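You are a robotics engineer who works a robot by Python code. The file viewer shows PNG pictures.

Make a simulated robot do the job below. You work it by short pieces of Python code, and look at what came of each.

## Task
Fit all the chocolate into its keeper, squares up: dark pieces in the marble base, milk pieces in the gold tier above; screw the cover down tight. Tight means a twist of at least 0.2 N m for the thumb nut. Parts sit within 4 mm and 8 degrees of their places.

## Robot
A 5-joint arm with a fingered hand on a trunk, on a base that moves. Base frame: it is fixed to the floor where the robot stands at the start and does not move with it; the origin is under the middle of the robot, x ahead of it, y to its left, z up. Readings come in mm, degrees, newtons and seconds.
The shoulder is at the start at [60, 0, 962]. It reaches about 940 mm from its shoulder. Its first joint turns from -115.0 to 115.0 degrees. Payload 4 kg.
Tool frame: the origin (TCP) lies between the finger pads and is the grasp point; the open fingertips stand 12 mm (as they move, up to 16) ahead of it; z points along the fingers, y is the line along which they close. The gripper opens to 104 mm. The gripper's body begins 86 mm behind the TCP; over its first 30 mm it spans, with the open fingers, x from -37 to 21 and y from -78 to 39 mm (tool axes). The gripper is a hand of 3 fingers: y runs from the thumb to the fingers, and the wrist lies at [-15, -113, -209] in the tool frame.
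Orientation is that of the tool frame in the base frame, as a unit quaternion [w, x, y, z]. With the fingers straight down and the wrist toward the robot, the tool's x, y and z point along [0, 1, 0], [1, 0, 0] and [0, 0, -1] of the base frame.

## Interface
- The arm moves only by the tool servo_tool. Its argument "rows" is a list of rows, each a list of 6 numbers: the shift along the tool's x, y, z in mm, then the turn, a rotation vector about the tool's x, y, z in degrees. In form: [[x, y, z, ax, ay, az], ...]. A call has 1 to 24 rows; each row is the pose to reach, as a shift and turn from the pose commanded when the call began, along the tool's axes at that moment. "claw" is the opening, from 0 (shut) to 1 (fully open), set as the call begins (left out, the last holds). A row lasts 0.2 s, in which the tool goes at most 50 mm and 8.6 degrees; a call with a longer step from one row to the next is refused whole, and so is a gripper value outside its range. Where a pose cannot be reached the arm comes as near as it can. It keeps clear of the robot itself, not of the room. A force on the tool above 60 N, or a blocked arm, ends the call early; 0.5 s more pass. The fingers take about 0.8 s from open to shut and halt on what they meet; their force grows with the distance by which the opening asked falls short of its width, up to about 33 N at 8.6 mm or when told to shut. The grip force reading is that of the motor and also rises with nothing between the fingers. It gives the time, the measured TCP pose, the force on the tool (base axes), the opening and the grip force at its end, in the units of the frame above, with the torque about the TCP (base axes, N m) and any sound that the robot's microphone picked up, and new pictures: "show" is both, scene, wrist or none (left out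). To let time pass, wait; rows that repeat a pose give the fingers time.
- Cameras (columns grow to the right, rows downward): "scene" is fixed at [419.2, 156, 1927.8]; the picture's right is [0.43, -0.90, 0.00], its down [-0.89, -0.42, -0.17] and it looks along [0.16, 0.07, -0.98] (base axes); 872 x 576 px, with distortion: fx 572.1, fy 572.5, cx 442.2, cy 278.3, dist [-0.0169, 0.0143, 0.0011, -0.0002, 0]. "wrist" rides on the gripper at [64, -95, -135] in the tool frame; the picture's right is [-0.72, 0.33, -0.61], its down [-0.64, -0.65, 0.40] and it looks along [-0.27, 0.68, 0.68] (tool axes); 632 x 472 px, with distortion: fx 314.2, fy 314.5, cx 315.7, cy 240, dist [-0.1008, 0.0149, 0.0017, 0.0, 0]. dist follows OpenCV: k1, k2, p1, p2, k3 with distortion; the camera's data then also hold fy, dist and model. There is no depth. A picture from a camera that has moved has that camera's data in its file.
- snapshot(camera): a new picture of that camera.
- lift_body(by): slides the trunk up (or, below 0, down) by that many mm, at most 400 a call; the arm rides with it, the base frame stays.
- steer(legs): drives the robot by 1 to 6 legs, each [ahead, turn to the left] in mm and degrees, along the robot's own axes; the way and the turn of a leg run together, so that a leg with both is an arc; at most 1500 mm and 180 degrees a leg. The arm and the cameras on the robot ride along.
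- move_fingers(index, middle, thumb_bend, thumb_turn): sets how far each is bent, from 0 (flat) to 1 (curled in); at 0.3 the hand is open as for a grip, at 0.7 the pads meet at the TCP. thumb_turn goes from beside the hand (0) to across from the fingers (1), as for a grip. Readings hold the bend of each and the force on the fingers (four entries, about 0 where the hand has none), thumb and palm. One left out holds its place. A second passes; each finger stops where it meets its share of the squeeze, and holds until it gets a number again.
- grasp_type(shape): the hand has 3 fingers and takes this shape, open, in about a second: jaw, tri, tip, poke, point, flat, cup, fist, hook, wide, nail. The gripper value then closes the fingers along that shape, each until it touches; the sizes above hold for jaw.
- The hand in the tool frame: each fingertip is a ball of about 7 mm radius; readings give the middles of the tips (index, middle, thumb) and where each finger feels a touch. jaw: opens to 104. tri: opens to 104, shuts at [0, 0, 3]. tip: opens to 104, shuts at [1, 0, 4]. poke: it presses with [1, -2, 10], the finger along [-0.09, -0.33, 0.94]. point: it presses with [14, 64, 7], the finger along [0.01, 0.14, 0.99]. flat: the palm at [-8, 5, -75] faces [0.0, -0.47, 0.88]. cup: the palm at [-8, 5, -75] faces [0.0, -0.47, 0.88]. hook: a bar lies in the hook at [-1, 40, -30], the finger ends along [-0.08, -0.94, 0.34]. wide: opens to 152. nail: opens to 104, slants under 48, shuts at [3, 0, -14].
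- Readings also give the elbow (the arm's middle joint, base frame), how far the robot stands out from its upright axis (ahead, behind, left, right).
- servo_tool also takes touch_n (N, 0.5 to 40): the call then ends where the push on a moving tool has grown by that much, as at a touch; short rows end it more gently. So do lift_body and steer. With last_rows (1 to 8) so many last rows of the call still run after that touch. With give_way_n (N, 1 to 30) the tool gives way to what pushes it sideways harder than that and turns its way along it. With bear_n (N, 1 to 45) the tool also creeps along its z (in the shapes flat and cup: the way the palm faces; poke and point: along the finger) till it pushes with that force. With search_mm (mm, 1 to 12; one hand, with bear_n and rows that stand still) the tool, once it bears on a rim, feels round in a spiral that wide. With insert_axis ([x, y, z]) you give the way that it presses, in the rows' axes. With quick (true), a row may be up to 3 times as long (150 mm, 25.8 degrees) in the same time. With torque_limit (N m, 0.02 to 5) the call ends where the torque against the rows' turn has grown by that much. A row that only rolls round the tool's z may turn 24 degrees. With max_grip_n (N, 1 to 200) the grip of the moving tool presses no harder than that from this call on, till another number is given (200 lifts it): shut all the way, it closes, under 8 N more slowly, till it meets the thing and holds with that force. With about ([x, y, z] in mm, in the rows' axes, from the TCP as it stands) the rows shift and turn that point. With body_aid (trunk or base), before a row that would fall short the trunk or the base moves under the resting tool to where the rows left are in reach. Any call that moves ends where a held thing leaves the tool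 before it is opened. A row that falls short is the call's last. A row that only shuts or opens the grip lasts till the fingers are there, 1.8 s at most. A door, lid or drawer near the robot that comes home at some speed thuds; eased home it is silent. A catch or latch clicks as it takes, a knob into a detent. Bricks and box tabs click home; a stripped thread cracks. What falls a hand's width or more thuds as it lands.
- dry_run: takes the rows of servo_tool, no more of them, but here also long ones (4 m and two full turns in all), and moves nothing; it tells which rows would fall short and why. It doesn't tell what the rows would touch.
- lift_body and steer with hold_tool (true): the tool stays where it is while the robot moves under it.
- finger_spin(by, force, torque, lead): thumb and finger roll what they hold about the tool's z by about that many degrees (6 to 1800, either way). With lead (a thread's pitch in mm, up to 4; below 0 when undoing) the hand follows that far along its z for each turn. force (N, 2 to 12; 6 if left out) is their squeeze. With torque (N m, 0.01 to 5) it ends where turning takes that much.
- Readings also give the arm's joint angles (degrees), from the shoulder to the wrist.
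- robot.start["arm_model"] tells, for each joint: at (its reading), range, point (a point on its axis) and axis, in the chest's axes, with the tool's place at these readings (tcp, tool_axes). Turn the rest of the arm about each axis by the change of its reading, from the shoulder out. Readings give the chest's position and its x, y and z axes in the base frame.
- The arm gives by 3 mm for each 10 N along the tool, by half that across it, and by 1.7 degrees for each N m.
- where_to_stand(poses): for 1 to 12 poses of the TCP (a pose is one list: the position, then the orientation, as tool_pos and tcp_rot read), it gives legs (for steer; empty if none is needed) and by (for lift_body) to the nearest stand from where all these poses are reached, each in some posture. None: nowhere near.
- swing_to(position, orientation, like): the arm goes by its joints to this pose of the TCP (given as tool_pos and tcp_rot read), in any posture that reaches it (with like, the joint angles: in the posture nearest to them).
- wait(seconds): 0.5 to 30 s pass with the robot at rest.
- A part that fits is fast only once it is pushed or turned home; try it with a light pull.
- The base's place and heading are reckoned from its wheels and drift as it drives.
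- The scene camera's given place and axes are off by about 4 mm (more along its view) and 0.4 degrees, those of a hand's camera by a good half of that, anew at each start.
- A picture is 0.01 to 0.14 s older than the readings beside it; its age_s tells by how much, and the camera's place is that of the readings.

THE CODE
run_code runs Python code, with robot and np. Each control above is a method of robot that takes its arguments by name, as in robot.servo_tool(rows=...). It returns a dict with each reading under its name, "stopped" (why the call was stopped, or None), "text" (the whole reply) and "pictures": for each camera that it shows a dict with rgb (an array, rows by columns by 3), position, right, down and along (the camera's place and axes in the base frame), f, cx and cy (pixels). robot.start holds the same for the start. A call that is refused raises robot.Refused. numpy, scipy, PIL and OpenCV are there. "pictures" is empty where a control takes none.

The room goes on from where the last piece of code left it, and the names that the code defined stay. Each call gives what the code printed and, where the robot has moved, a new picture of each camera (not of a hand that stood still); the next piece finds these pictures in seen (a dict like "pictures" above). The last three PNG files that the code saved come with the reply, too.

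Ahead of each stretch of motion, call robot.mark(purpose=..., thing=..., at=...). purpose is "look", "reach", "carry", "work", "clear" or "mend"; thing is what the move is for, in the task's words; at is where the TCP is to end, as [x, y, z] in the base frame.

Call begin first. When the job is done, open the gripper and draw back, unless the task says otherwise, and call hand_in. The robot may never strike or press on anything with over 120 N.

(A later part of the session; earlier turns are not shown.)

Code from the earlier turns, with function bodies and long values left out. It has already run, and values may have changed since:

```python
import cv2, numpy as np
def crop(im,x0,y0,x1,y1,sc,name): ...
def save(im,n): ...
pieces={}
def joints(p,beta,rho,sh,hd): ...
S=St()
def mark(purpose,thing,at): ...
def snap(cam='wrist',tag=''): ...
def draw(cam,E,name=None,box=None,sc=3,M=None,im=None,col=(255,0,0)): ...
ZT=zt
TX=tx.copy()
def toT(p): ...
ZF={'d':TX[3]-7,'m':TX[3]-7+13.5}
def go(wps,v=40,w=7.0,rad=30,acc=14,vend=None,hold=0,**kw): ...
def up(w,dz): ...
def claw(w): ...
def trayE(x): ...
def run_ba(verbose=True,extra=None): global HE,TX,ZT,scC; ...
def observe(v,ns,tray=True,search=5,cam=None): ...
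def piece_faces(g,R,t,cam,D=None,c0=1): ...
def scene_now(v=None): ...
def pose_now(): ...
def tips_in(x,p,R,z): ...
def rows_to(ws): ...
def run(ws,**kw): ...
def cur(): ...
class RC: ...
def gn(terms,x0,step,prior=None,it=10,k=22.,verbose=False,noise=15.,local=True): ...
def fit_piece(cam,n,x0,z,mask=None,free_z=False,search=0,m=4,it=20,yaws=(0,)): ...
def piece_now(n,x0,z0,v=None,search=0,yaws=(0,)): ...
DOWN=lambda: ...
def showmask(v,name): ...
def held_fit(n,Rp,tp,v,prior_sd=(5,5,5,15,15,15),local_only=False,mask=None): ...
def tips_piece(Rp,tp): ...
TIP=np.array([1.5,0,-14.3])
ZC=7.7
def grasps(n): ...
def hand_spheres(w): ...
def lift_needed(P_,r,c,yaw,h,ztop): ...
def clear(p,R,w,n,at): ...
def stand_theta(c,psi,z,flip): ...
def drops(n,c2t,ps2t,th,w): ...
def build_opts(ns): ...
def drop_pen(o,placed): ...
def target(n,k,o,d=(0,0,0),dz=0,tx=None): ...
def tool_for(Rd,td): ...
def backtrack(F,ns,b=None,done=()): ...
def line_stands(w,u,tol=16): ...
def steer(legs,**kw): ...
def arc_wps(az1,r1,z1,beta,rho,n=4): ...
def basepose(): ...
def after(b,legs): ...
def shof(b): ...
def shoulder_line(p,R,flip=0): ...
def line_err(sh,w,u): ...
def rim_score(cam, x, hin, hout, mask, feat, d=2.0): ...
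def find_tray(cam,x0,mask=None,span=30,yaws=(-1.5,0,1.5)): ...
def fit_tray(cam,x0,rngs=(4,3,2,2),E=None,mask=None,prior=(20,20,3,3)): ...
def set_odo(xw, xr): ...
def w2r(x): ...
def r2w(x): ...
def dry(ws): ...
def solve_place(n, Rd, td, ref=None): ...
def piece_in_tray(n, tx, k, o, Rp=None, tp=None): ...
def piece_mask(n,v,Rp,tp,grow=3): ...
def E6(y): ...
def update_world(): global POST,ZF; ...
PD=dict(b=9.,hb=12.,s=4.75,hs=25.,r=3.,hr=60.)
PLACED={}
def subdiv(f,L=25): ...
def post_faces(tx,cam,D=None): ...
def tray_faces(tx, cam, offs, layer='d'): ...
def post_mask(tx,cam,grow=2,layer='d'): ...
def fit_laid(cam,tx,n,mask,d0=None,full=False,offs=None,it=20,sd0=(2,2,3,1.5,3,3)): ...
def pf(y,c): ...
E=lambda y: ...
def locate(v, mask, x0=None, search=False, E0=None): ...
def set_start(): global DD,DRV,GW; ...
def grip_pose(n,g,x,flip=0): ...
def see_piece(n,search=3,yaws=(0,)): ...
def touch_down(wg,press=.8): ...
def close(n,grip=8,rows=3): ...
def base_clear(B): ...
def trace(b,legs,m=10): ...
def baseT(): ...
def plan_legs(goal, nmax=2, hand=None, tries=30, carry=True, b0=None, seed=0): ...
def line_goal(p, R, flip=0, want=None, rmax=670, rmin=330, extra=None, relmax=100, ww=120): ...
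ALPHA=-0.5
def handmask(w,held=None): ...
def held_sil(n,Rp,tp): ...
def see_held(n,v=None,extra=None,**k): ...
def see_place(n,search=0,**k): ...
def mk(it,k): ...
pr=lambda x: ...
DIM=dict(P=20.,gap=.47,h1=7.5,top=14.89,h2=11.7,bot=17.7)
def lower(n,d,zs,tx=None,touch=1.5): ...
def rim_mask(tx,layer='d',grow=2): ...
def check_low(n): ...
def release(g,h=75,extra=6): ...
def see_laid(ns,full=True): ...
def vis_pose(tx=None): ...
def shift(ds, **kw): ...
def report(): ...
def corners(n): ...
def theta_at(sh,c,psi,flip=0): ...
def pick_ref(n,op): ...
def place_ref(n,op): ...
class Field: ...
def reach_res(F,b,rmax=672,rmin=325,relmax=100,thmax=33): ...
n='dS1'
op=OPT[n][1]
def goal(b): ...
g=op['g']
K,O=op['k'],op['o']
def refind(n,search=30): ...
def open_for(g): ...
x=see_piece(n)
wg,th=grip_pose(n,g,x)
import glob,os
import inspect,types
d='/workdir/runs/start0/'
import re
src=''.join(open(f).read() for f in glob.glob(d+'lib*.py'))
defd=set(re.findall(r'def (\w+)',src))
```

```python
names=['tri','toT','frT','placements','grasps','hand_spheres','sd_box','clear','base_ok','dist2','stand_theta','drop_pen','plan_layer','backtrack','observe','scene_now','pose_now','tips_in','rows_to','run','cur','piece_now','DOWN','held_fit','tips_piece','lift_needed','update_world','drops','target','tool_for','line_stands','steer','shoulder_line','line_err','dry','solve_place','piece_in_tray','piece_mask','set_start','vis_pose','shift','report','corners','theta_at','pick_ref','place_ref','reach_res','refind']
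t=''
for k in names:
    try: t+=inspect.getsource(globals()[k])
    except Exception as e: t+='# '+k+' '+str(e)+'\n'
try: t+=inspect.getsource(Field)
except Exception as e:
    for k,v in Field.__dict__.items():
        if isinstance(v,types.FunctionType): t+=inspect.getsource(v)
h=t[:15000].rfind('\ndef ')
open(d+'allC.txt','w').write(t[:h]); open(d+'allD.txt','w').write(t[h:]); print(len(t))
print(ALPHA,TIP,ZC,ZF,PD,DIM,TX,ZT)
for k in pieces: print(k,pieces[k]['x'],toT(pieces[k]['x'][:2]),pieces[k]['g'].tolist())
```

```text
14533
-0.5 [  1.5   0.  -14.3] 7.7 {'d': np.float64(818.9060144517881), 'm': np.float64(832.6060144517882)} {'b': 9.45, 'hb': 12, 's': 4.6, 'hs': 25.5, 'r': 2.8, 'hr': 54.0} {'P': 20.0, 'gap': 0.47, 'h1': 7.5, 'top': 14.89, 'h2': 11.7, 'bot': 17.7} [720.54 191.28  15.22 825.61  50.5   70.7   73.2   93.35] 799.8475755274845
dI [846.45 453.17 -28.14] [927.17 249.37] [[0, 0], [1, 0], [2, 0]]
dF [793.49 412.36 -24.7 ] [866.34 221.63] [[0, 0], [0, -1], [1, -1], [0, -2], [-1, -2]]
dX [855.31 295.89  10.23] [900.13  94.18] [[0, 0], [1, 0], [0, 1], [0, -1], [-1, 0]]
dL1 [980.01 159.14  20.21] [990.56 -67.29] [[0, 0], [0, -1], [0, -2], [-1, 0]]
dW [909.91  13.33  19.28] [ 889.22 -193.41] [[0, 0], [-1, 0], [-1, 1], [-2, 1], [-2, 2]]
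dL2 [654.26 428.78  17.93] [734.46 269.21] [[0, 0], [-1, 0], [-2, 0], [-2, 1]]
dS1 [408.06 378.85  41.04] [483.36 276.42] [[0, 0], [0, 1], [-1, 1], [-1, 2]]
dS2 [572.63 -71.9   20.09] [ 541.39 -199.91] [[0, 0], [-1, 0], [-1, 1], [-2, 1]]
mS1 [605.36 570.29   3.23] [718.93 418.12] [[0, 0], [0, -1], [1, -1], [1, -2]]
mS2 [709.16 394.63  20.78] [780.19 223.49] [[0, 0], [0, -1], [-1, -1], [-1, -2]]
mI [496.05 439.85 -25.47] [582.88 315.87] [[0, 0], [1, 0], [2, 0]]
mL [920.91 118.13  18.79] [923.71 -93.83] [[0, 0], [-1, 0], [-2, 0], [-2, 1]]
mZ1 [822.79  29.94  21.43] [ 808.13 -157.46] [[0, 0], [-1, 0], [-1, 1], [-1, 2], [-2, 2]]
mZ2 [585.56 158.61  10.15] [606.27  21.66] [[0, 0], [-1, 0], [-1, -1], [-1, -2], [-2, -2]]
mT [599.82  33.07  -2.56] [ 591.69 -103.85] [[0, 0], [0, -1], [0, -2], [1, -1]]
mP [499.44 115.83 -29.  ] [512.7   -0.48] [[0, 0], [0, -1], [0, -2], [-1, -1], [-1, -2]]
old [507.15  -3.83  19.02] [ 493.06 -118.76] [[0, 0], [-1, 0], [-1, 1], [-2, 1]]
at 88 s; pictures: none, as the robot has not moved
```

View /workdir/runs/start0/allC.txt

```text
     1	def tri(obs):
     2	    A=np.zeros((3,3)); b=np.zeros(3)
     3	    for c,uv in obs:
     4	        d=c.ray(np.array(uv,float)); d/=np.linalg.norm(d); M=np.eye(3)-np.outer(d,d); A+=M; b+=M@c.t
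     5	    X=np.linalg.solve(A,b); return X,[c.proj(X)-uv for c,uv in obs]
     6	def toT(p): return np.asarray(p)[...,:2]@R2(TYW)
     7	def frT(p): return np.asarray(p)@R2(TYW).T
     8	def placements(n):
     9	    s=sol[n][0]; out=[]
    10	    for k in range(4):
    11	        g=rot(pieces[n]['g'],k); o=np.array(min(s))-np.array(min(map(tuple,g.tolist())))
    12	        if frozenset(map(tuple,(g+o).tolist()))==s: out.append((k,o))
    13	    return out
    14	def grasps(n):
    15	    g=pieces[n]['g']; cs=set(map(tuple,g.tolist())); com=g.mean(0)*20; out=[]
    16	    for ax in (0,1):
    17	        o=1-ax; runs={}
    18	        for v in sorted(set(g[:,o])):
    19	            u=sorted(c[ax] for c in cs if c[o]==v); runs[v]=(u[0],u[-1])
    20	        for v,(a,b) in runs.items():
    21	            if b-a>1: continue
    22	            lo,hi=v*20-4.,v*20+4.
    23	            for s_ in (-1,1):
    24	                nb=runs.get(v+s_)
    25	                if nb==(a,b): lo,hi=(v*20-10,hi) if s_<0 else (lo,v*20+10)
    26	                elif nb and (nb[0]<a or nb[1]>b): lo,hi=(v*20-1.,hi) if s_<0 else (lo,v*20+1.)
    27	            c=np.zeros(2); c[ax]=(a+b)*10; c[o]=np.clip(com[o],lo,hi)
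    28	            for d in (0,180):
    29	                e=dict(c=c,dir=90*ax+d,w=(b-a+1)*20-1.,off=abs(c[o]-com[o]),kind='face')
    30	                if not any(np.allclose(c,x['c']) and x['dir']==e['dir'] for x in out): out.append(e)
    31	    cor=[]
    32	    for i in range(-4,5):
    33	        for j in range(-4,5):
    34	            for s_ in SQ.astype(int):
    35	                if (i,j) not in cs and (i+s_[0],j) in cs and (i,j+s_[1]) in cs: cor.append((np.array([i,j])*20+s_*(10.5-6.5),s_))
    36	    for A,sa in cor:
    37	        for B,sb in cor:
    38	            d=B-A; L=np.linalg.norm(d)
    39	            if (sa==-sb).all() and L<52 and (d*sa>L*.3).all():
    40	                out.append(dict(c=(A+B)/2,dir=np.degrees(np.arctan2(d[1],d[0])),w=L-12.5,off=abs(d[0]*(com-A)[1]-d[1]*(com-A)[0])/L,kind='corner'))
    41	    return out
    42	def hand_spheres(w):
    43	    h=w/2+6; S_=[]
    44	    def seg(a,b,r0,r1,n=4):
    45	        for t in np.linspace(0,1,n): S_.append([*(np.array(a)*(1-t)+np.array(b)*t),r0*(1-t)+r1*t])
    46	    seg((1.5,h,-14.3),(2,h+18,-20),7.6,9); seg((2,h+18,-20),(4,h+33,-42),9.5,10); seg((4,h+33,-42),(8,50,-78),10,11)
    47	    seg((1.5,-h,-14.3),(0,-h-22,-20),7.6,10); seg((3,-h-22,-20),(-3,-h-22,-20),10,10,2); seg((0,-h-22,-20),(0,-(h+22)*.6-12,-50),10,12); seg((0,-(h+22)*.6-10,-56),(0,-20,-85),16,18)
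    48	    seg((-9,-4,-49),(-10,13,-41),7,9); seg((-10,13,-41),(-11,36,-45),9,9.5); seg((-11,36,-45),(-11,48,-75),9.5,10)
    49	    seg((-8,30,-90),(-8,-60,-130),28,35); seg((57,-94,-140),(57,-110,-155),25,25,2); seg((-15,-71,-153),(-15,-113,-209),45,55,3)
    50	    return np.array(S_)
    51	def sd_box(P_,c,yaw,h,ztop):
    52	    q=np.abs((P_[:,:2]-c)@R2(yaw))-h; d=np.c_[q,P_[:,2]-ztop]
    53	    return np.linalg.norm(np.maximum(d,0),axis=1)+np.minimum(d.max(1),0)
    54	def clear(p,R,w,n,at):
    55	    H=hand_spheres(w); P_=H[:,:3]@R.T+p; r=H[:,3]
    56	    d=[sd_box(P_,POST,TX[2],[3.5,3.5],ZT+79)-r,sd_box(P_,POST,TX[2],[9,9],ZF[n[0]]+11.5)-r,1030-toT(P_)[:,0]-r]
    57	    if at=='pick':
    58	        d+=[sd_box(P_,TX[:2],TX[2],TX[6:8],TX[3])-r,sd_box(P_,COVER[:2],COVER[2],[58,78],ZT+32)-r,sd_box(P_,NUT,0,[12,12],ZT+22)-r,(P_[:,2]-ZT-r+4)[8:]*np.where(np.arange(len(r))[8:]<19,9,1)+0]
    59	        if n[0]=='d': d.append(sd_box(P_,TIER[:2],TIER[2],[54,74],ZT+13)-r)
    60	        for m in real:
    61	            if m!=n and m not in GONE and not(n[0]=='m' and m[0]=='d'):
    62	                for c in cellpts(m,pieces[m]['x'],ZT):
    63	                    if np.linalg.norm(c[:2]-p[:2])<90: d.append(sd_box(P_,c[:2],pieces[m]['x'][2],[9.5,9.5],ZT+11.7)-r)
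    64	    return min(x.min() for x in d)
    65	def base_ok(T,m=0):
    66	    T=np.asarray(T); dx=np.maximum(414-T[...,0],0); dy=np.maximum(-225-T[...,1],0)
    67	    return (np.hypot(dx,dy)>=270+m)&(np.min(np.linalg.norm(T[...,None,:]-LEG,axis=-1),-1)>=335+m)&(T[...,0]<=690-m)&(T[...,1]<=900)&(np.linalg.norm(T-[950,-200],axis=-1)>=345)
    68	def dist2(A,B):
    69	    d=np.linalg.norm(A[:,None]-B[None],axis=-1); ok=np.ones_like(d,bool)
    70	    for t in (.25,.5,.75): ok&=base_ok(A[:,None]*t+B[None]*(1-t),-45)
    71	    return np.where(ok,d,np.linalg.norm(A-CN,axis=1)[:,None]+np.linalg.norm(B-CN,axis=1)[None])
    72	def stand_theta(c,psi,z,flip):
    73	    err=[];rr=[]
    74	    for th in THS:
    75	        R=grasp_ori(psi,th); w=np.r_[c,z]+R@(WR-TIP); a=R@AX; d=w[:2]-GW
    76	        err.append(wrap(np.degrees(np.arctan2(a[1],a[0])-np.arctan2(d[:,1],d[:,0]))+180*flip)); rr.append(np.linalg.norm(d,axis=1))
    77	    err=np.array(err); rr=np.array(rr); th=np.full(len(GW),np.nan); r=th.copy()
    78	    for k in range(len(THS)-1):
    79	        m=(err[k]*err[k+1]<=0)&(abs(err[k])<20); f=err[k][m]/(err[k][m]-err[k+1][m]); th[m]=THS[k]+2*f; r[m]=rr[k][m]
    80	    bad=~((r>(430 if flip else 305))&(r<685))
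    81	    if flip: bad|=abs(th)<9
    82	    th[bad]=np.nan; return th,r
    83	def drop_pen(o,placed): return round(.12*max([0,o['dr']['rim']]+[o['dr'][m] for m in placed]),2)
    84	def plan_layer(ns,f0,done=()):
    85	    N=len(G); F={frozenset():(f0,None)}; layers=[[frozenset()]]
    86	    for step in range(len(ns)):
    87	        new={}
    88	        for s in layers[-1]:
    89	            f=F[s][0]; A=f[:,None]+DRV; ga=A.argmin(0); g=A[ga,np.arange(N)]
    90	            for n in ns:
    91	                if n in s: continue
    92	                t=s|{n}
    93	                if t not in new: new[t]=(np.full(N,1e4,np.float32),[None]*N)
    94	                for oi,o in enumerate(OPT[n]):
    95	                    if 'ia' not in o: o['ia']=np.where(o['C'].min(1)<90)[0]; o['ib']=np.where(o['C'].min(0)<90)[0]; o['Cs']=o['C'][np.ix_(o['ia'],o['ib'])]
    96	                    B=g[o['ia'],None]+o['Cs']+drop_pen(o,list(s)+list(done)); a=B.argmin(0); v=B[a,np.arange(len(a))]
    97	                    for j in np.where(v<new[t][0][o['ib']])[0]:
    98	                        b=o['ib'][j]; new[t][0][b]=v[j]; new[t][1][b]=(n,oi,o['ia'][a[j]],ga[o['ia'][a[j]]])
    99	        F.update(new); layers.append(list(new))
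   100	    return F
   101	def backtrack(F,ns,b=None,done=()):
   102	    s=frozenset(ns); b=F[s][0].argmin() if b is None else b; print('cost',F[s][0][b]); out=[]
   103	    while s:
   104	        n,oi,a,prev=F[s][1][b]; s=s-{n}; out.append((n,oi,a,b,drop_pen(OPT[n][oi],list(s)+list(done)))); b=prev
   105	    print('from',G[b])
   106	    for n,oi,a,b,dp in out[::-1]:
   107	        o=OPT[n][oi]; print(n,'opt',oi,o['g']['kind'],'ps2 %.0f'%o['ps2'],'c2',o['c2t'],'w %.0f'%o['g']['w'],'off %.0f'%o['g']['off'],'flip',o['f1'],o['f2'],'th %.0f'%o['t1'][a],'pick',G[a],'r %.0f'%o['r1'][a],'place',G[b],'r %.0f'%o['r2'][b],'clear %.1f'%np.interp(o['t1'][a],THS,o['cl']),'drop %.1f'%(dp/.12))
   108	    return out[::-1]
   109	def observe(v,ns,tray=True,search=5,cam=None):
   110	    cam=cam or camat(*avgpose(v),v.im); mk_=handmask(v.rd['fingertips']); obs={}; pics=[]
   111	    for n in ns:
   112	        x,sd,c,T=fit_piece(cam,n,pieces[n]['x'],ZT,mk_,True,search); obs[n]=cam.proj(cellpts(n,x,x[3])); print(n,x-np.r_[pieces[n]['x'],ZT],sd,round(c,1)); pics.append(T.pic(x,3))
   113	    M=None
   114	    if tray:
   115	        x=TX.copy()
   116	        for k in range(4):
   117	            M=meas_edges(cam,trayE(x),5 if k<2 else 2,mask=mk_); o=least_squares(lambda y:np.r_[edge_res(cam,trayE(np.r_[y,TX[4:]]),M),(y-TX[:4])/[30,30,5,10]],x[:4],loss='soft_l1',f_scale=.2); x=np.r_[o.x,TX[4:]]
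   118	        print('tray',x[:4]-TX[:4],np.std(o.fun),len(o.fun)); draw(cam,trayE(x),'b.png',None,2,M)
   119	    if pics: save(stack(pics),'a.png')
   120	    return dict(v=v,obs=obs,M=M)
   121	def scene_now(v=None):
   122	    c=scC.copy(); c.im=(v or snap('scene')).im; return c
   123	def pose_now():
   124	    # corrected reading offset from the last adjusted view
   125	    return BV[-1]['p']-S.p
   126	def tips_in(x,p,R,z): 
   127	    W=tips()@R.T+p; return np.c_[(W[:,:2]-x[:2])@R2(x[2]),W[:,2]-z]
   128	def rows_to(ws):
   129	    Rp=pose5(S.p,S.beta,S.rho,S.sh)[0]
   130	    return [[float(x) for x in list(S.R.T@(np.array(w[:3])-S.p))+list(tov(Rp.T@pose5(w[:3],w[3],w[4],S.sh)[0]))] for w in ws]
   131	def run(ws,**kw):
   132	    r=robot.servo_tool(rows=rows_to(ws),**kw); upd(r,'run'); brief()
   133	    if r['stopped'] or 'short' in r['text'] or 'sound' in r['text']: print(r['text'])
   134	    return r
   135	def cur(): return np.r_[S.p,S.beta,S.rho]
   136	def piece_now(n,x0,z0,v=None,search=0,yaws=(0,)):
   137	    v=v or snap(); cam=camat(S.p,S.R,v.im); x,sd,c,T=fit_piece(cam,n,x0,z0,handmask(S.r['fingertips']),True,search=search,yaws=yaws); S.T=T; S.fx=x; return x,c
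   138	DOWN=lambda:[float(v) for v in S.R.T@[0,0,-1]]
   139	def held_fit(n,Rp,tp,v,prior_sd=(5,5,5,15,15,15),local_only=False,mask=None):
   140	    cam=toolcam(None,v.im); g=pieces[n]['g']; m_=handmask(v.rd['fingertips']) if mask is None else mask
   141	    P0=np.array([1.5,0,-14.3]) if v.rd['shape']=='nail' else np.array([0,0,4.]); pose=lambda x:(rv(x[3:])@Rp,rv(x[3:])@(tp-P0)+P0+x[:3])
   142	    f=lambda x,c: piece_faces(g,*pose(x),c); x=np.zeros(6); st=[.2,.2,.2,.5,.5,.5]; pr=lambda x:x/np.array(prior_sd)
   143	    if not local_only: x,sd,c=gn([(RC(cam,f,x,mask=m_,m=5),list(range(6)))],x,st,it=12,prior=pr,local=False)
   144	    for rep in range(2):
   145	        T=RC(cam,f,x,mask=m_); x,sd,c=gn([(T,list(range(6)))],x,st,it=15,prior=pr)
   146	    S.T=T; S.fx=x; return (*pose(x),x,sd,c)
   147	def tips_piece(Rp,tp): return (tips()-tp)@Rp
   148	def lift_needed(P_,r,c,yaw,h,ztop):
   149	    q=np.maximum(np.abs((P_[:,:2]-c)@R2(yaw))-h,0); d2=(q**2).sum(1)
   150	    return np.max(np.where(d2<r*r,ztop+np.sqrt(np.maximum(r*r-d2,0))-P_[:,2],-99))
   151	def update_world():
   152	    global POST,ZF
   153	    POST=np.array(TX[:2])+R2(TX[2])@[0,20]; ZF={'d':TX[3]-6.7,'m':TX[3]-6.7+13.7}
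   154	def drops(n,c2t,ps2t,th,w):
   155	    R=grasp_ori(ps2t,th); H=hand_spheres(w+3); P_=(H[:,:3]-TIP)@R.T+np.r_[c2t,ZC]; r=H[:,3]; rw=22 if n[0]=='d' else 2.5
   156	    out={'rim':max(lift_needed(P_,r,np.array(c),0,h,7.) for c,h in [((50.5+rw/2,0),(rw/2,75)),((-50.5-rw/2,0),(rw/2,75)),((0,70.5+rw/2),(55,rw/2)),((0,-70.5-rw/2),(55,rw/2))])}
   157	    for m in real:
   158	        if m[0]==n[0] and m!=n: out[m]=max(lift_needed(P_,r,np.array(c)*20.,0,[7.5,7.5],11.7) for c in sol[m][0])
   159	    return out
   160	def target(n,k,o,d=(0,0,0),dz=0,tx=None):
   161	    tx=TX if tx is None else tx
   162	    cg=pieces[n]['g'].mean(0)*20; yaw=90*k+d[2]; t=o*20+R2(90*k)@cg+np.array(d[:2])-R2(yaw)@cg
   163	    return Rz(tx[2]+yaw),np.r_[tx[:2]+R2(tx[2])@t,tx[3]+ZF[n[0]]-TX[3]+dz]
   164	def tool_for(Rd,td): R=Rd@S.Rp.T; return td-R@S.tp,R
   165	def line_stands(w,u,tol=16):
   166	    d=w[:2]-GW; r=d@u; e=np.abs(d@[-u[1],u[0]]); return np.where((e<tol)&(r>305)&(r<680),0,1e4).astype(np.float32)
   167	def steer(legs,**kw):
   168	    r=robot.steer(legs=[[float(a),float(b)] for a,b in legs],**kw); upd(r,'steer'); S.stand=getattr(S,'stand',0)+1; brief()
   169	    if r['stopped']: print(r['text'])
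   170	    return r
   171	def shoulder_line(p,R,flip=0):
   172	    w=p+R@WR; a_=R@AX; u=a_[:2]/np.linalg.norm(a_[:2])*(-1 if flip else 1); return w,u
   173	def line_err(sh,w,u): d=w[:2]-sh; return np.degrees(np.arctan2(d@[-u[1],u[0]],d@u)),np.linalg.norm(d)
   174	def dry(ws): return robot.dry_run(rows=rows_to(ws))['text']
   175	def solve_place(n,Rd,td,ref=None):
   176	    # reachable tool pose that gives the piece its heading and place, with the least tilt
   177	    cg=np.r_[pieces[n]['g'].mean(0)*20,0] if ref is None else ref; c=td+Rd@cg
   178	    p,R=tool_for(Rd,td); az=par5(p,R,S.sh)[0]; u=Rz(az)@[1,0,0]
   179	    def pr(t): Rq=rv(u*t)@Rd; return tool_for(Rq,c-Rq@cg)
   180	    t=brentq(lambda t:par5(*pr(t),S.sh)[3],-25,25); p,R=pr(t); _,b,rho,_=par5(p,R,S.sh); return np.r_[p,b,rho],t
   181	def piece_in_tray(n,tx,k,o,Rp=None,tp=None):
   182	    # offsets of the held piece from its nominal place, in the tray's axes; heights of its lower corners over the floor
   183	    Rp=S.Rp if Rp is None else Rp; tp=S.tp if tp is None else tp
   184	    Rd,td=target(n,k,o,tx=tx); R=S.R@Rp; t=S.p+S.R@tp; cg=np.r_[pieces[n]['g'].mean(0)*20,0]
   185	    d=Rz(-tx[2])@(t+R@cg-td-Rd@cg); e=Rz(-tx[2])@tov(R@Rd.T); O=outline(pieces[n]['g'],20,.5); z=(np.c_[O,np.zeros(len(O))]@R.T+t)[:,2]-td[2]
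   186	    return d,e,(z.min(),z.max())
   187	def piece_mask(n,v,Rp,tp,grow=3):
   188	    c=toolcam(); L=raster(piece_faces(pieces[n]['g'],Rp,tp,c),c,(0,0,632,472),1)>0
   189	    return ~(cv2.dilate(L.astype(np.uint8),np.ones((2*grow+1,)*2,np.uint8))>0)
   190	def set_start():
   191	    global GW,DD,DRV
   192	    G[0]=toT(r2w(S.sh[:2])); GW=frT(G); DD=dist2(G,G); DRV=np.where(DD<1,0,1+DD/500).astype(np.float32); f0=np.full(len(G),1e4,np.float32); f0[0]=0; return f0
   193	def vis_pose(tx=None):
   194	    tx=S.tx if tx is None else tx
   195	    return np.r_[(S.p[:2]-tx[:2])@R2(tx[2]),S.p[2]-tx[3]],tov(Rz(-tx[2])@S.R@R0.T)
   196	def shift(ds,**kw):
   197	    # small shifts in the tray's axes, from where the tool stands
   198	    w0=cur(); ws=[w0+np.r_[R2(S.tx[2])@np.array(d[:2]),d[2],0,0] for d in ds]; S.before=vis_pose(); S.cmd=np.array(ds[-1]); S.j0=np.array(S.r['joint angles'])[JI]
   199	    r=robot.servo_tool(rows=rows_to(ws),**kw); upd(r,'shift'); print('  shifted',r['force'],r['finger forces'][0::4],(r['stopped'] or '')[:30],'t',r['time_s'])
   200	def report():
   201	    d=vis_pose()[0]-S.before[0]; a=S.az-S.tx[2]; e=(d-S.cmd); print('  cmd',S.cmd,'got',d,'err radial/left/up',np.r_[e[:2]@R2(a),e[2]],'dj',np.array(S.r['joint angles'])[JI]-S.j0); MOVES.append((S.cmd,d,a))
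   202	def corners(n):
   203	    R=S.R@S.Rp; t=S.p+S.R@S.tp; Ol=outline(pieces[n]['g'],20,.47); W=np.c_[Ol,np.zeros(len(Ol))]@R.T+t
   204	    return np.c_[(W[:,:2]-S.tx[:2])@R2(S.tx[2]),W[:,2]-S.tx[3]-ZF[n[0]]+TX[3]]
   205	def theta_at(sh,c,psi,flip=0):
   206	    try: w,th=solve_grasp(c,psi,flip,tip=TIP,alpha=ALPHA,sh=np.r_[frT(sh),0])
   207	    except ValueError: return 60.,900.,0.
   208	    R=grasp_ori(psi,th,ALPHA); wr=toT((w[:3]+R@WR)[:2])-sh
   209	    return th,np.linalg.norm(wr),np.degrees(np.arctan2(wr[1],wr[0]))
   210	def pick_ref(n,op):
   211	    x=pieces[n]['x']; return np.r_[x[:2]+R2(x[2])@op['g']['c'],ZT+ZC],x[2]+op['g']['dir'],op['f1']
   212	def place_ref(n,op): return np.r_[TX[:2]+R2(TX[2])@op['c2t'],ZF[n[0]]+ZC],TX[2]+op['ps2'],op['f2']
   213	def reach_res(F,b,rmax=672,rmin=325,relmax=100,thmax=33):
   214	    th,r,az=F(shof(b)); rel=wrap(az-b[2]); return [max(r-rmax,0)/4,max(rmin-r,0)/4,max(rel-relmax,0)/1.5,max(-100-rel,0)/1.5,max(abs(th)-thmax,0)/1.]
```

View /workdir/runs/start0/allD.txt

```text
     1	
     2	def refind(n,search=30):
     3	    v=snap(); x0=w2r(np.r_[pieces[n]['x'],ZT]); x,c=piece_now(n,x0,x0[3],v,search); x,c=piece_now(n,x,x0[3],v,3); print('  found',n,x-x0,'res %.1f'%c); save(S.T.pic(S.fx,4),'b.png')
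     4	    set_odo(np.r_[pieces[n]['x'],ZT],x); S.x=x; print('  base',baseT()); return x
     5	    def __init__(s,c,psi,flip):
     6	        s.th=np.arange(-50,50.1,1); Rs=[grasp_ori(psi,t,ALPHA) for t in s.th]; s.w=toT(np.array([c+R@(WR-TIP) for R in Rs])); a=toT(np.array([R@AX for R in Rs]))*(-1 if flip else 1); s.az=np.arctan2(a[:,1],a[:,0])
     7	    def __call__(s,sh):
     8	        d=s.w-sh; b=np.arctan2(d[:,1],d[:,0]); e=wrap(np.degrees(s.az-b)); k=np.argmin(abs(e)); k=int(np.clip(k,1,len(e)-2)); f=k-e[k]/((e[k+1]-e[k-1])/2); f=np.clip(f,-20,len(e)+20)
     9	        return s.th[0]+f,np.interp(f,np.arange(len(e)),np.linalg.norm(d,axis=1)),np.degrees(b[k])
    10	
```

```python
v=snap(); crop(v.im,200,170,420,420,4,'c.png')
mark('reach','dark chocolate piece (S)',wg); touch_down(wg); close(n,8)
v=snap(); crop(v.im,200,170,420,420,4,'a.png'); save(S.T.pic(S.fx,4),'b.png')
```

```text
touch at 0.8 [-0.5, 0.6, 2.5] [0.0, 0.1, 0.0, 0.0, 2.1, 0.1] [None, None, [-2.7, -25.1, -6.0]] 
  closed 92.9 16.5 7.9 [12.2, 0.0, 0.1, 0.1, 13.5, 0.1] [[1.6, 10.3, -8.7], None, [3.8, -14.1, -10.1]] [-0.2, -0.75, 2.89] None
  moved [-0.8  -3.54 -1.99 -0.18] tips [ -6.1   35.94   6.81 -16.7    3.1    7.64]
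at 93 s; pictures: scene, wrist, c.png, a.png, b.png
```

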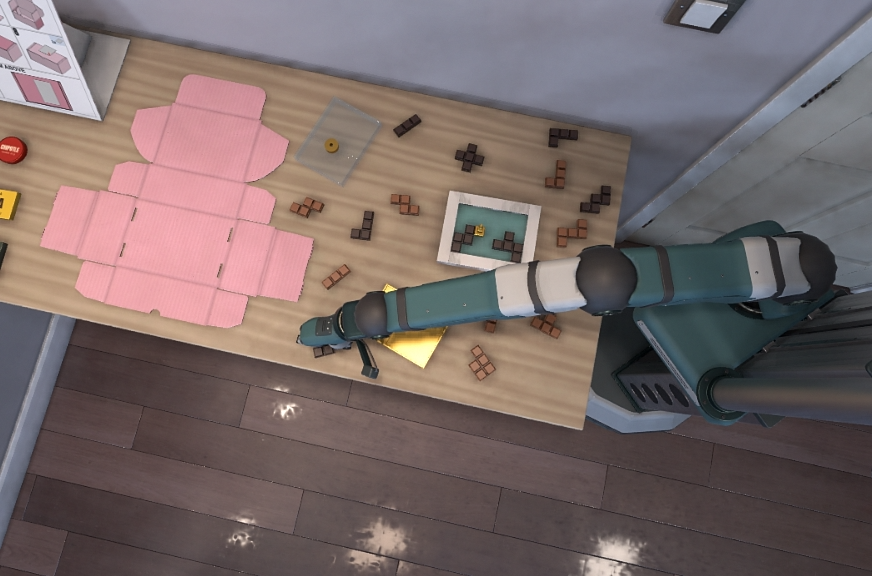

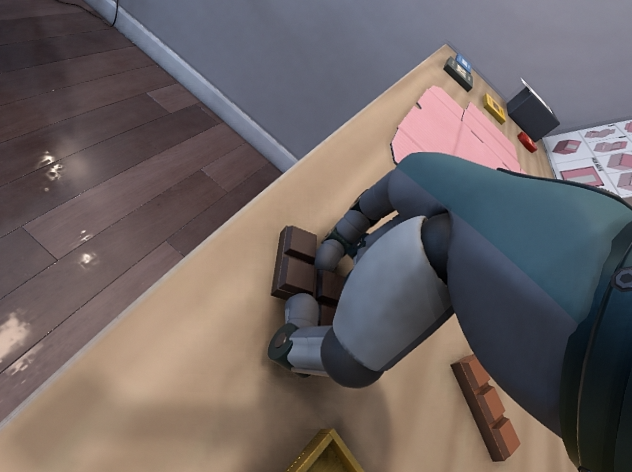

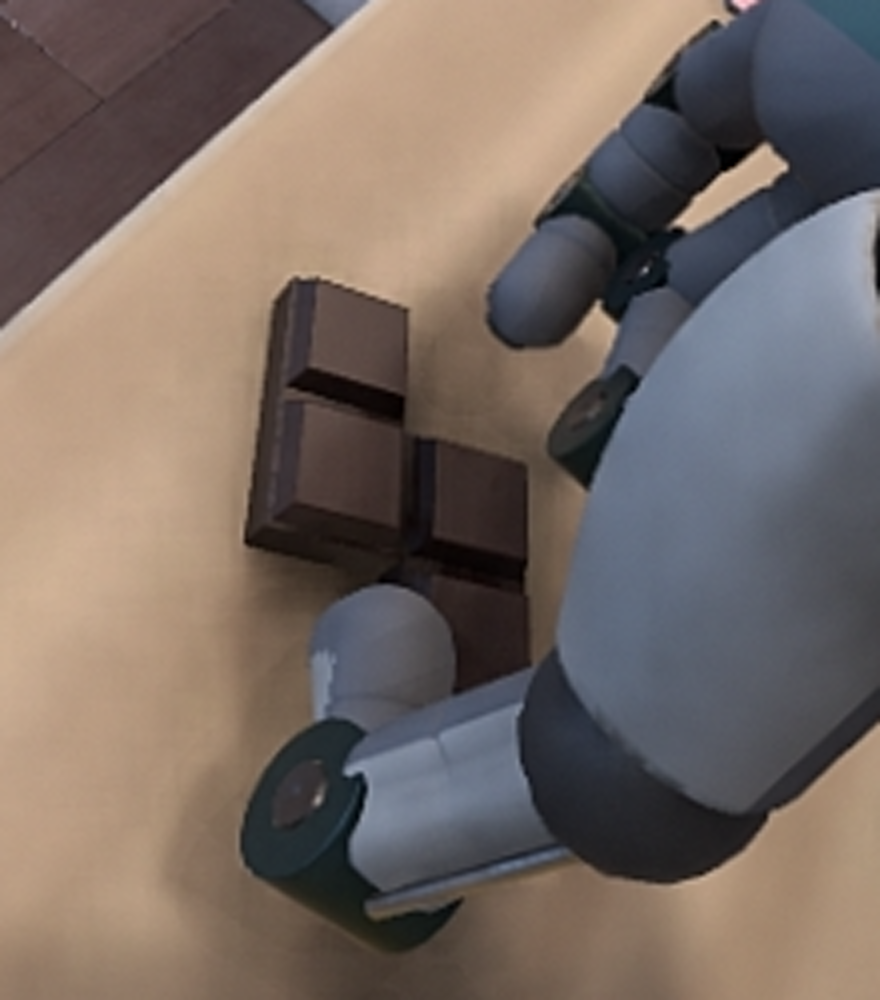

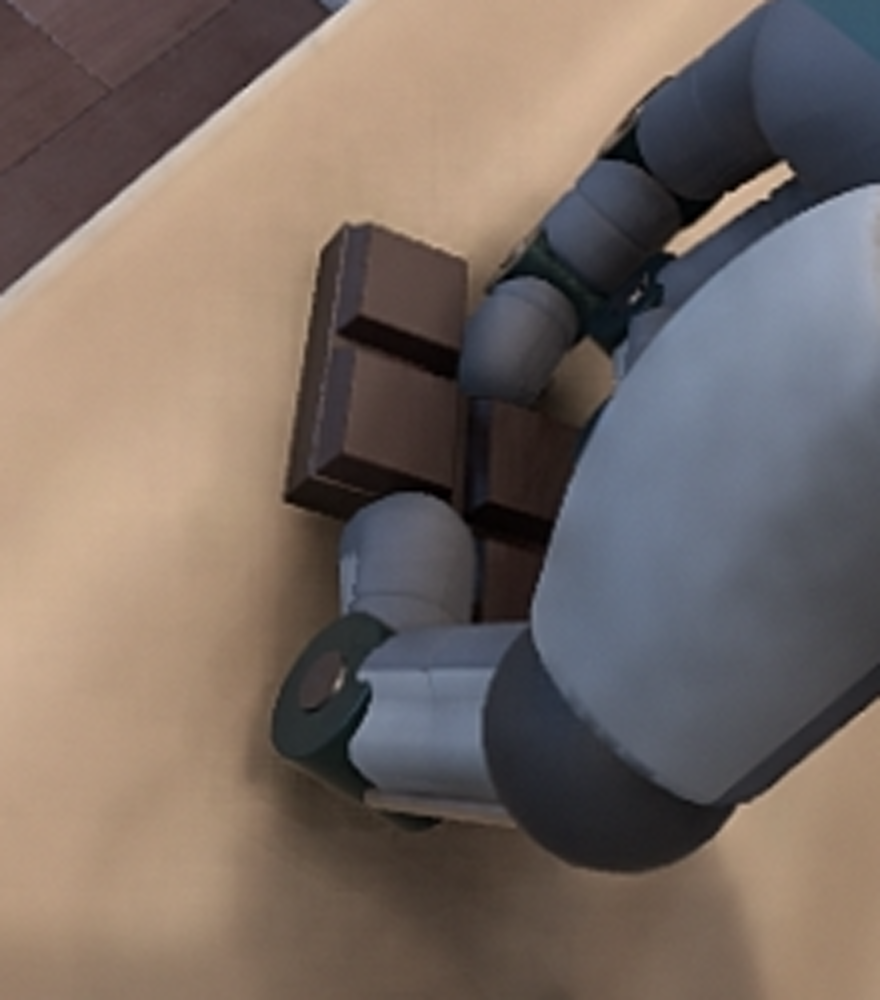

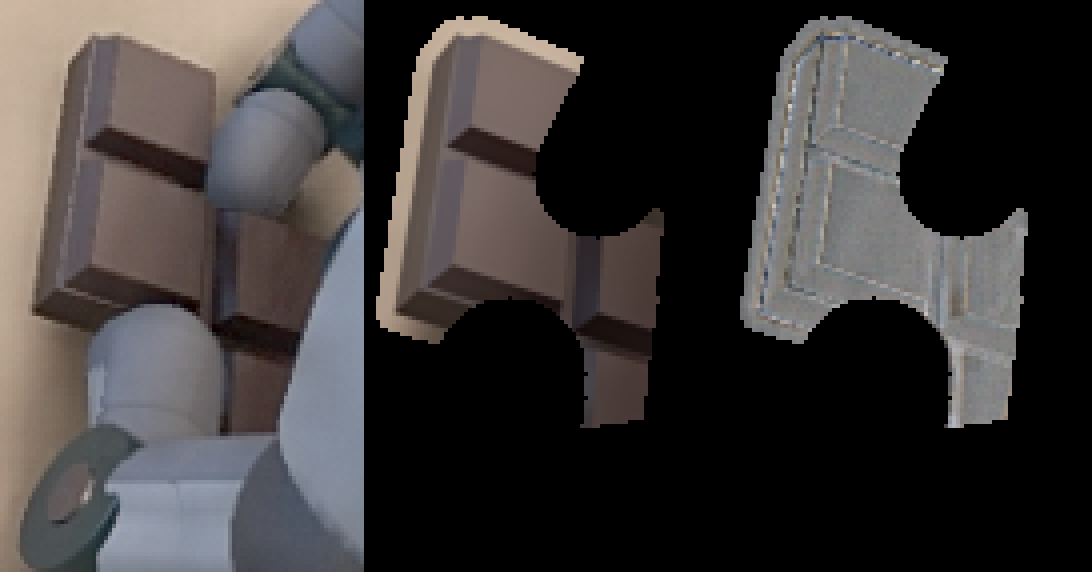

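```python
wp,tilt=solve_place(n,*target(n,K,O,tx=w2r(TX[:4])))
mark('carry','dark chocolate piece (S)',wp)
go([up(cur(),100)],v=30,acc=7); see_held(n)
wp,tilt=solve_place(n,*target(n,K,O,tx=w2r(TX[:4]))); print(wp,tilt,joints(wp[:3],wp[3],wp[4],S.sh,S.hd))
```

```text
t 95.0 p [406.2, 386.7, 892.1] az 121.2 b 38.2 rho 13.3 oop 0.14 F [-0.3, -0.2, 0.0] w 17.7 ff 3.8 stop None base [799.1, -324.7, 58.8] ch [800.9, -323.1, 1042.2]
  held shift [-0.69 -0.71 -0.12  1.16  1.11 -3.02] res 3.8 tips [ -5.65  36.7    6.95 -16.12   4.68   7.64] [5.5, 6.4] [[0.9, 9.9, -9.9], None, [2.5, -15.0, -11.6]]
[764.27 222.38 812.51  38.81  14.28] 1.8198159834393846 [-36.15  28.43 127.28 -14.52  14.28]
at 95 s; pictures: scene, wrist, b.png
```

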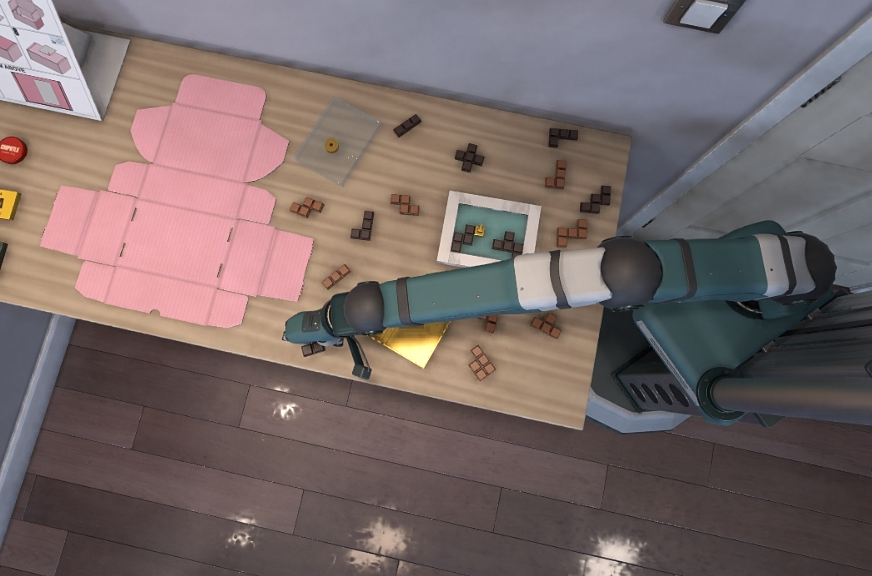

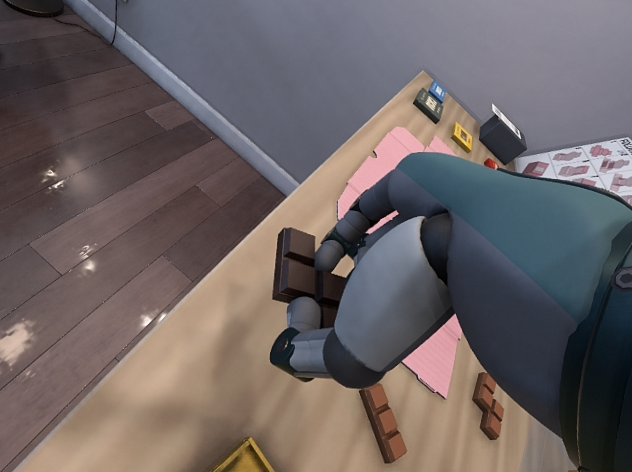

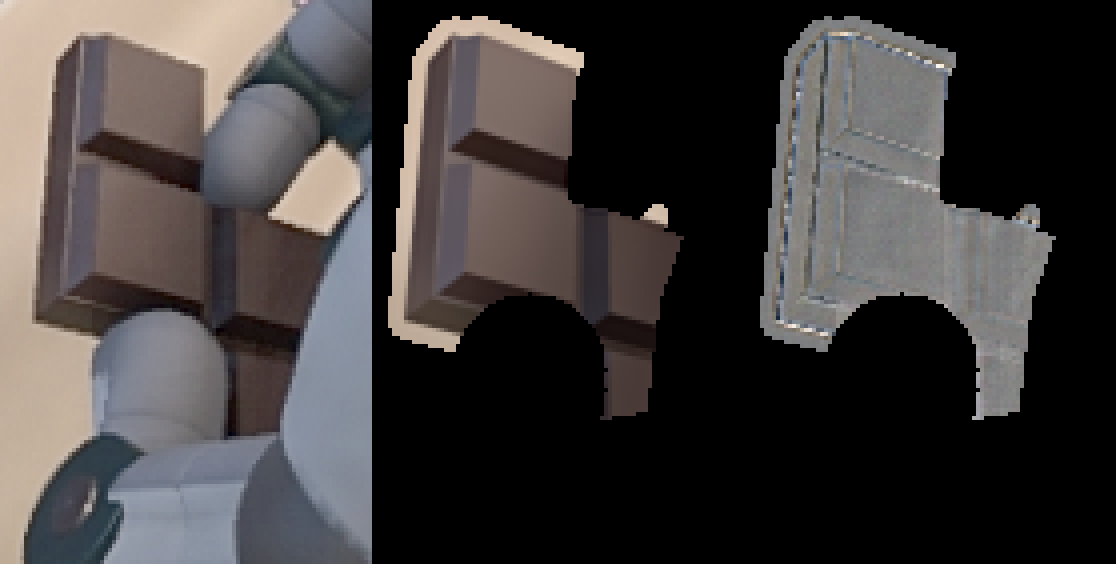

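```python
go([up(wp,86),up(wp,66)],v=40,rad=20,acc=10); see_place(n,search=14,local_only=True); draw(S.cam0,S.E,'a.png',(100,130,480,472),3,S.M)
wp,tilt=solve_place(n,*target(n,K,O,tx=S.tx)); print(wp,tilt)
```

```text
t 98.5 p [763.6, 221.7, 874.9] az 95.2 b 38.7 rho 14.4 oop -0.05 F [1.3, -0.2, -0.2] w 16.8 ff 5.0 stop None base [799.1, -324.7, 58.8] ch [801.0, -323.2, 1042.2]
  held shift [-0.02  0.19  0.64 -0.23  1.62 -0.02] res 3.5 tips [ -6.01  35.01   7.61 -16.84   3.26   7.53] [7.0, 6.7] [[2.1, 10.1, -9.4], None, [2.3, -15.0, -11.7]]
  tray moved [-2.49 -0.75 -0.03 -2.34] tilt [ 0.11 -0.6 ] sd [0.08 0.24 0.04 0.11] res 0.14 n 327
  in tray (array([ 1.58, -0.06, 64.12]), array([0.97, 3.27, 0.03]), (np.float64(62.50588131846382), np.float64(65.72513597987052)))
[762.04 221.28 810.76  38.16  14.64] 3.5834231938646575
at 98 s; pictures: scene, wrist, b.png, a.png
```

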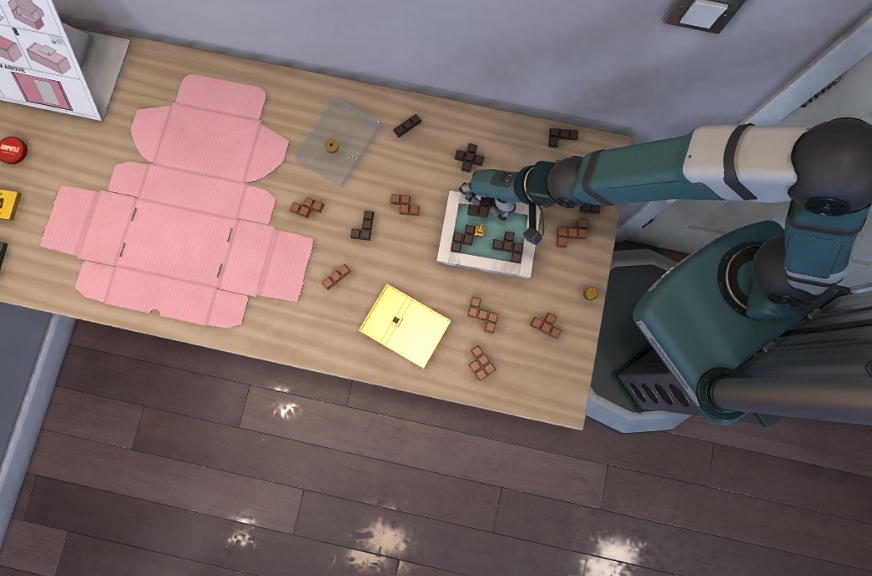

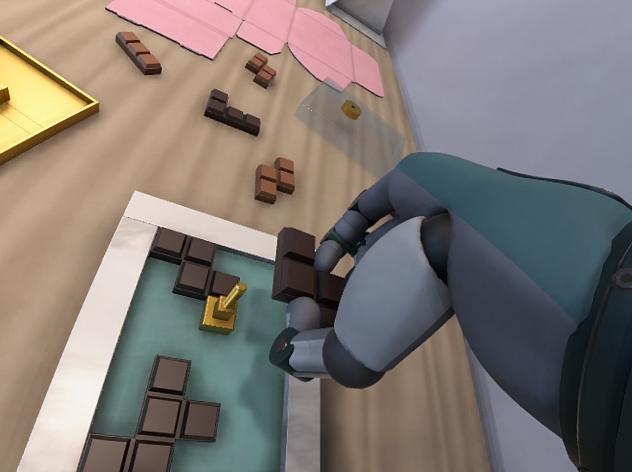

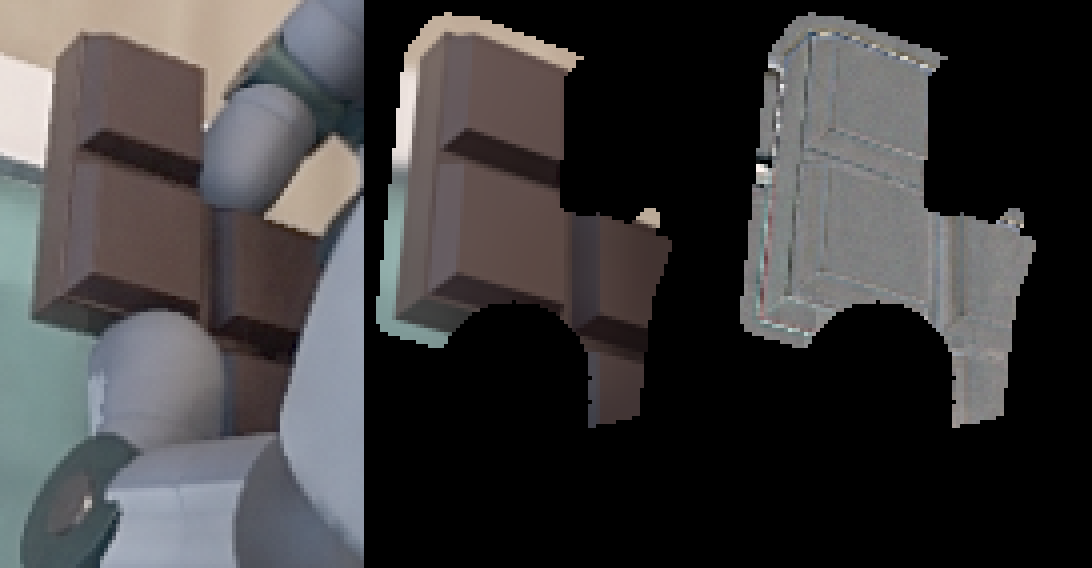

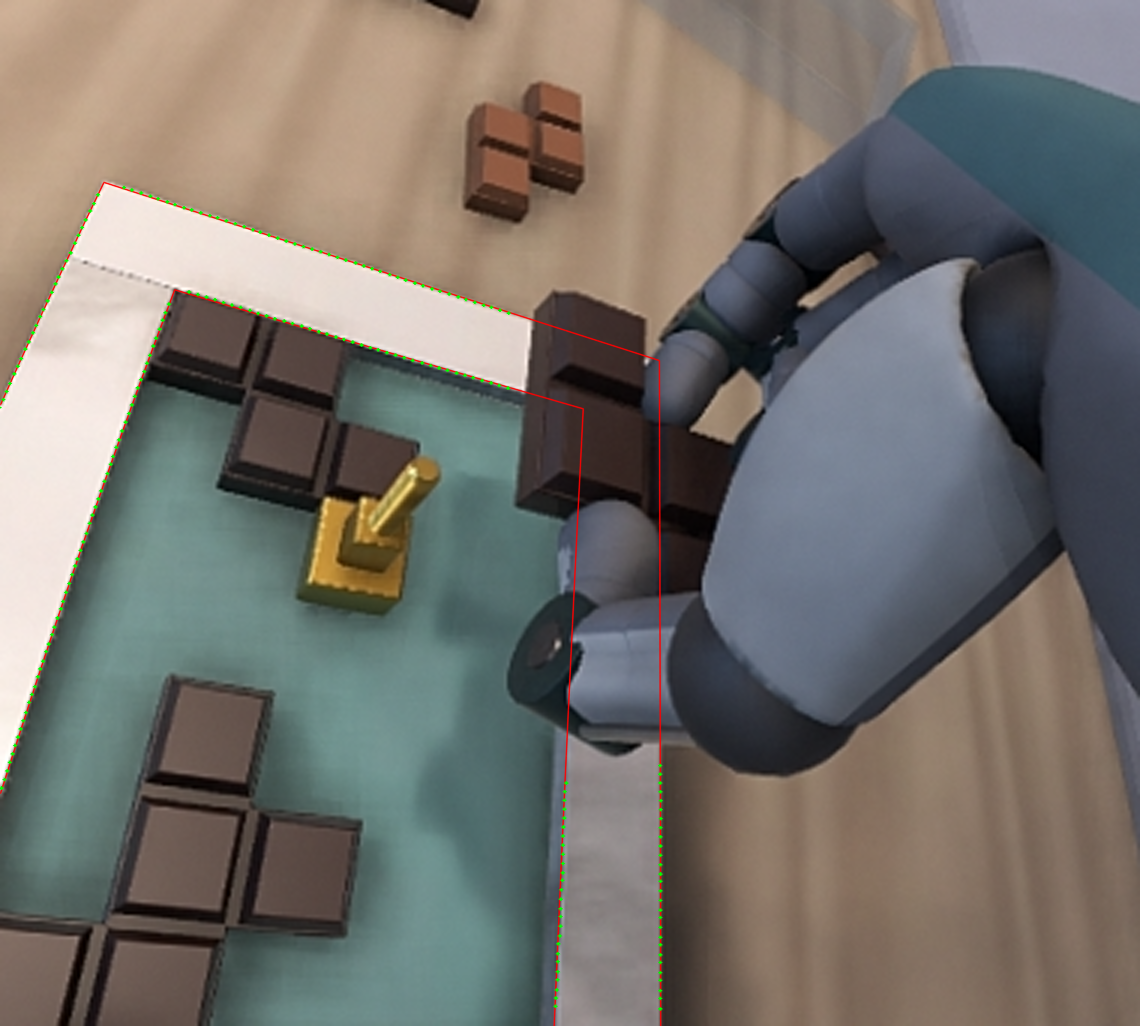

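```python
go([up(wp,35),up(wp,12.5)],v=25,rad=10,acc=8); see_place(n,local_only=True); crop(S.v.im,180,190,420,420,5,'a.png'); print(corners(n)); print(PLACED)
```

```text
t 100.0 p [762.7, 222.3, 825.3] az 95.2 b 38.7 rho 14.4 oop 0.09 F [-0.1, 0.2, -0.1] w 17.5 ff 4.3 stop None base [799.1, -324.7, 58.8] ch [801.0, -323.3, 1042.2]
  held shift [-0.03  0.27  0.18 -0.32  0.55  0.51] res 4.5 tips [ -6.24  34.77   7.71 -16.51   2.06   9.56] [7.1, 7.2] [[1.3, 10.6, -8.7], None, [3.0, -15.4, -11.0]]
  tray moved [0.54 0.74 0.04 1.38] tilt [ 0.19 -0.52] sd [0.07 0.24 0.03 0.08] res 0.13 n 366
  in tray (array([ 0.21,  0.49, 12.95]), array([ 1.45,  3.8 , -0.43]), (np.float64(10.919349002030458), np.float64(14.983150092080905)))
[[10.64 11.09 14.01]
 [30.6  10.96 12.68]
 [30.43 -9.03 12.18]
 [49.45 -9.16 10.92]
 [49.77 29.89 11.89]
 [29.82 30.02 13.22]
 [29.98 50.01 13.72]
 [10.97 50.14 14.99]]
{'dS2': (0, array([0, 2]), array([-0.16,  0.  , -0.9 ])), 'dF': (0, array([-1, -1]), array([-0.33,  0.63, -0.19]))}
at 100 s; pictures: scene, wrist, b.png, a.png
```

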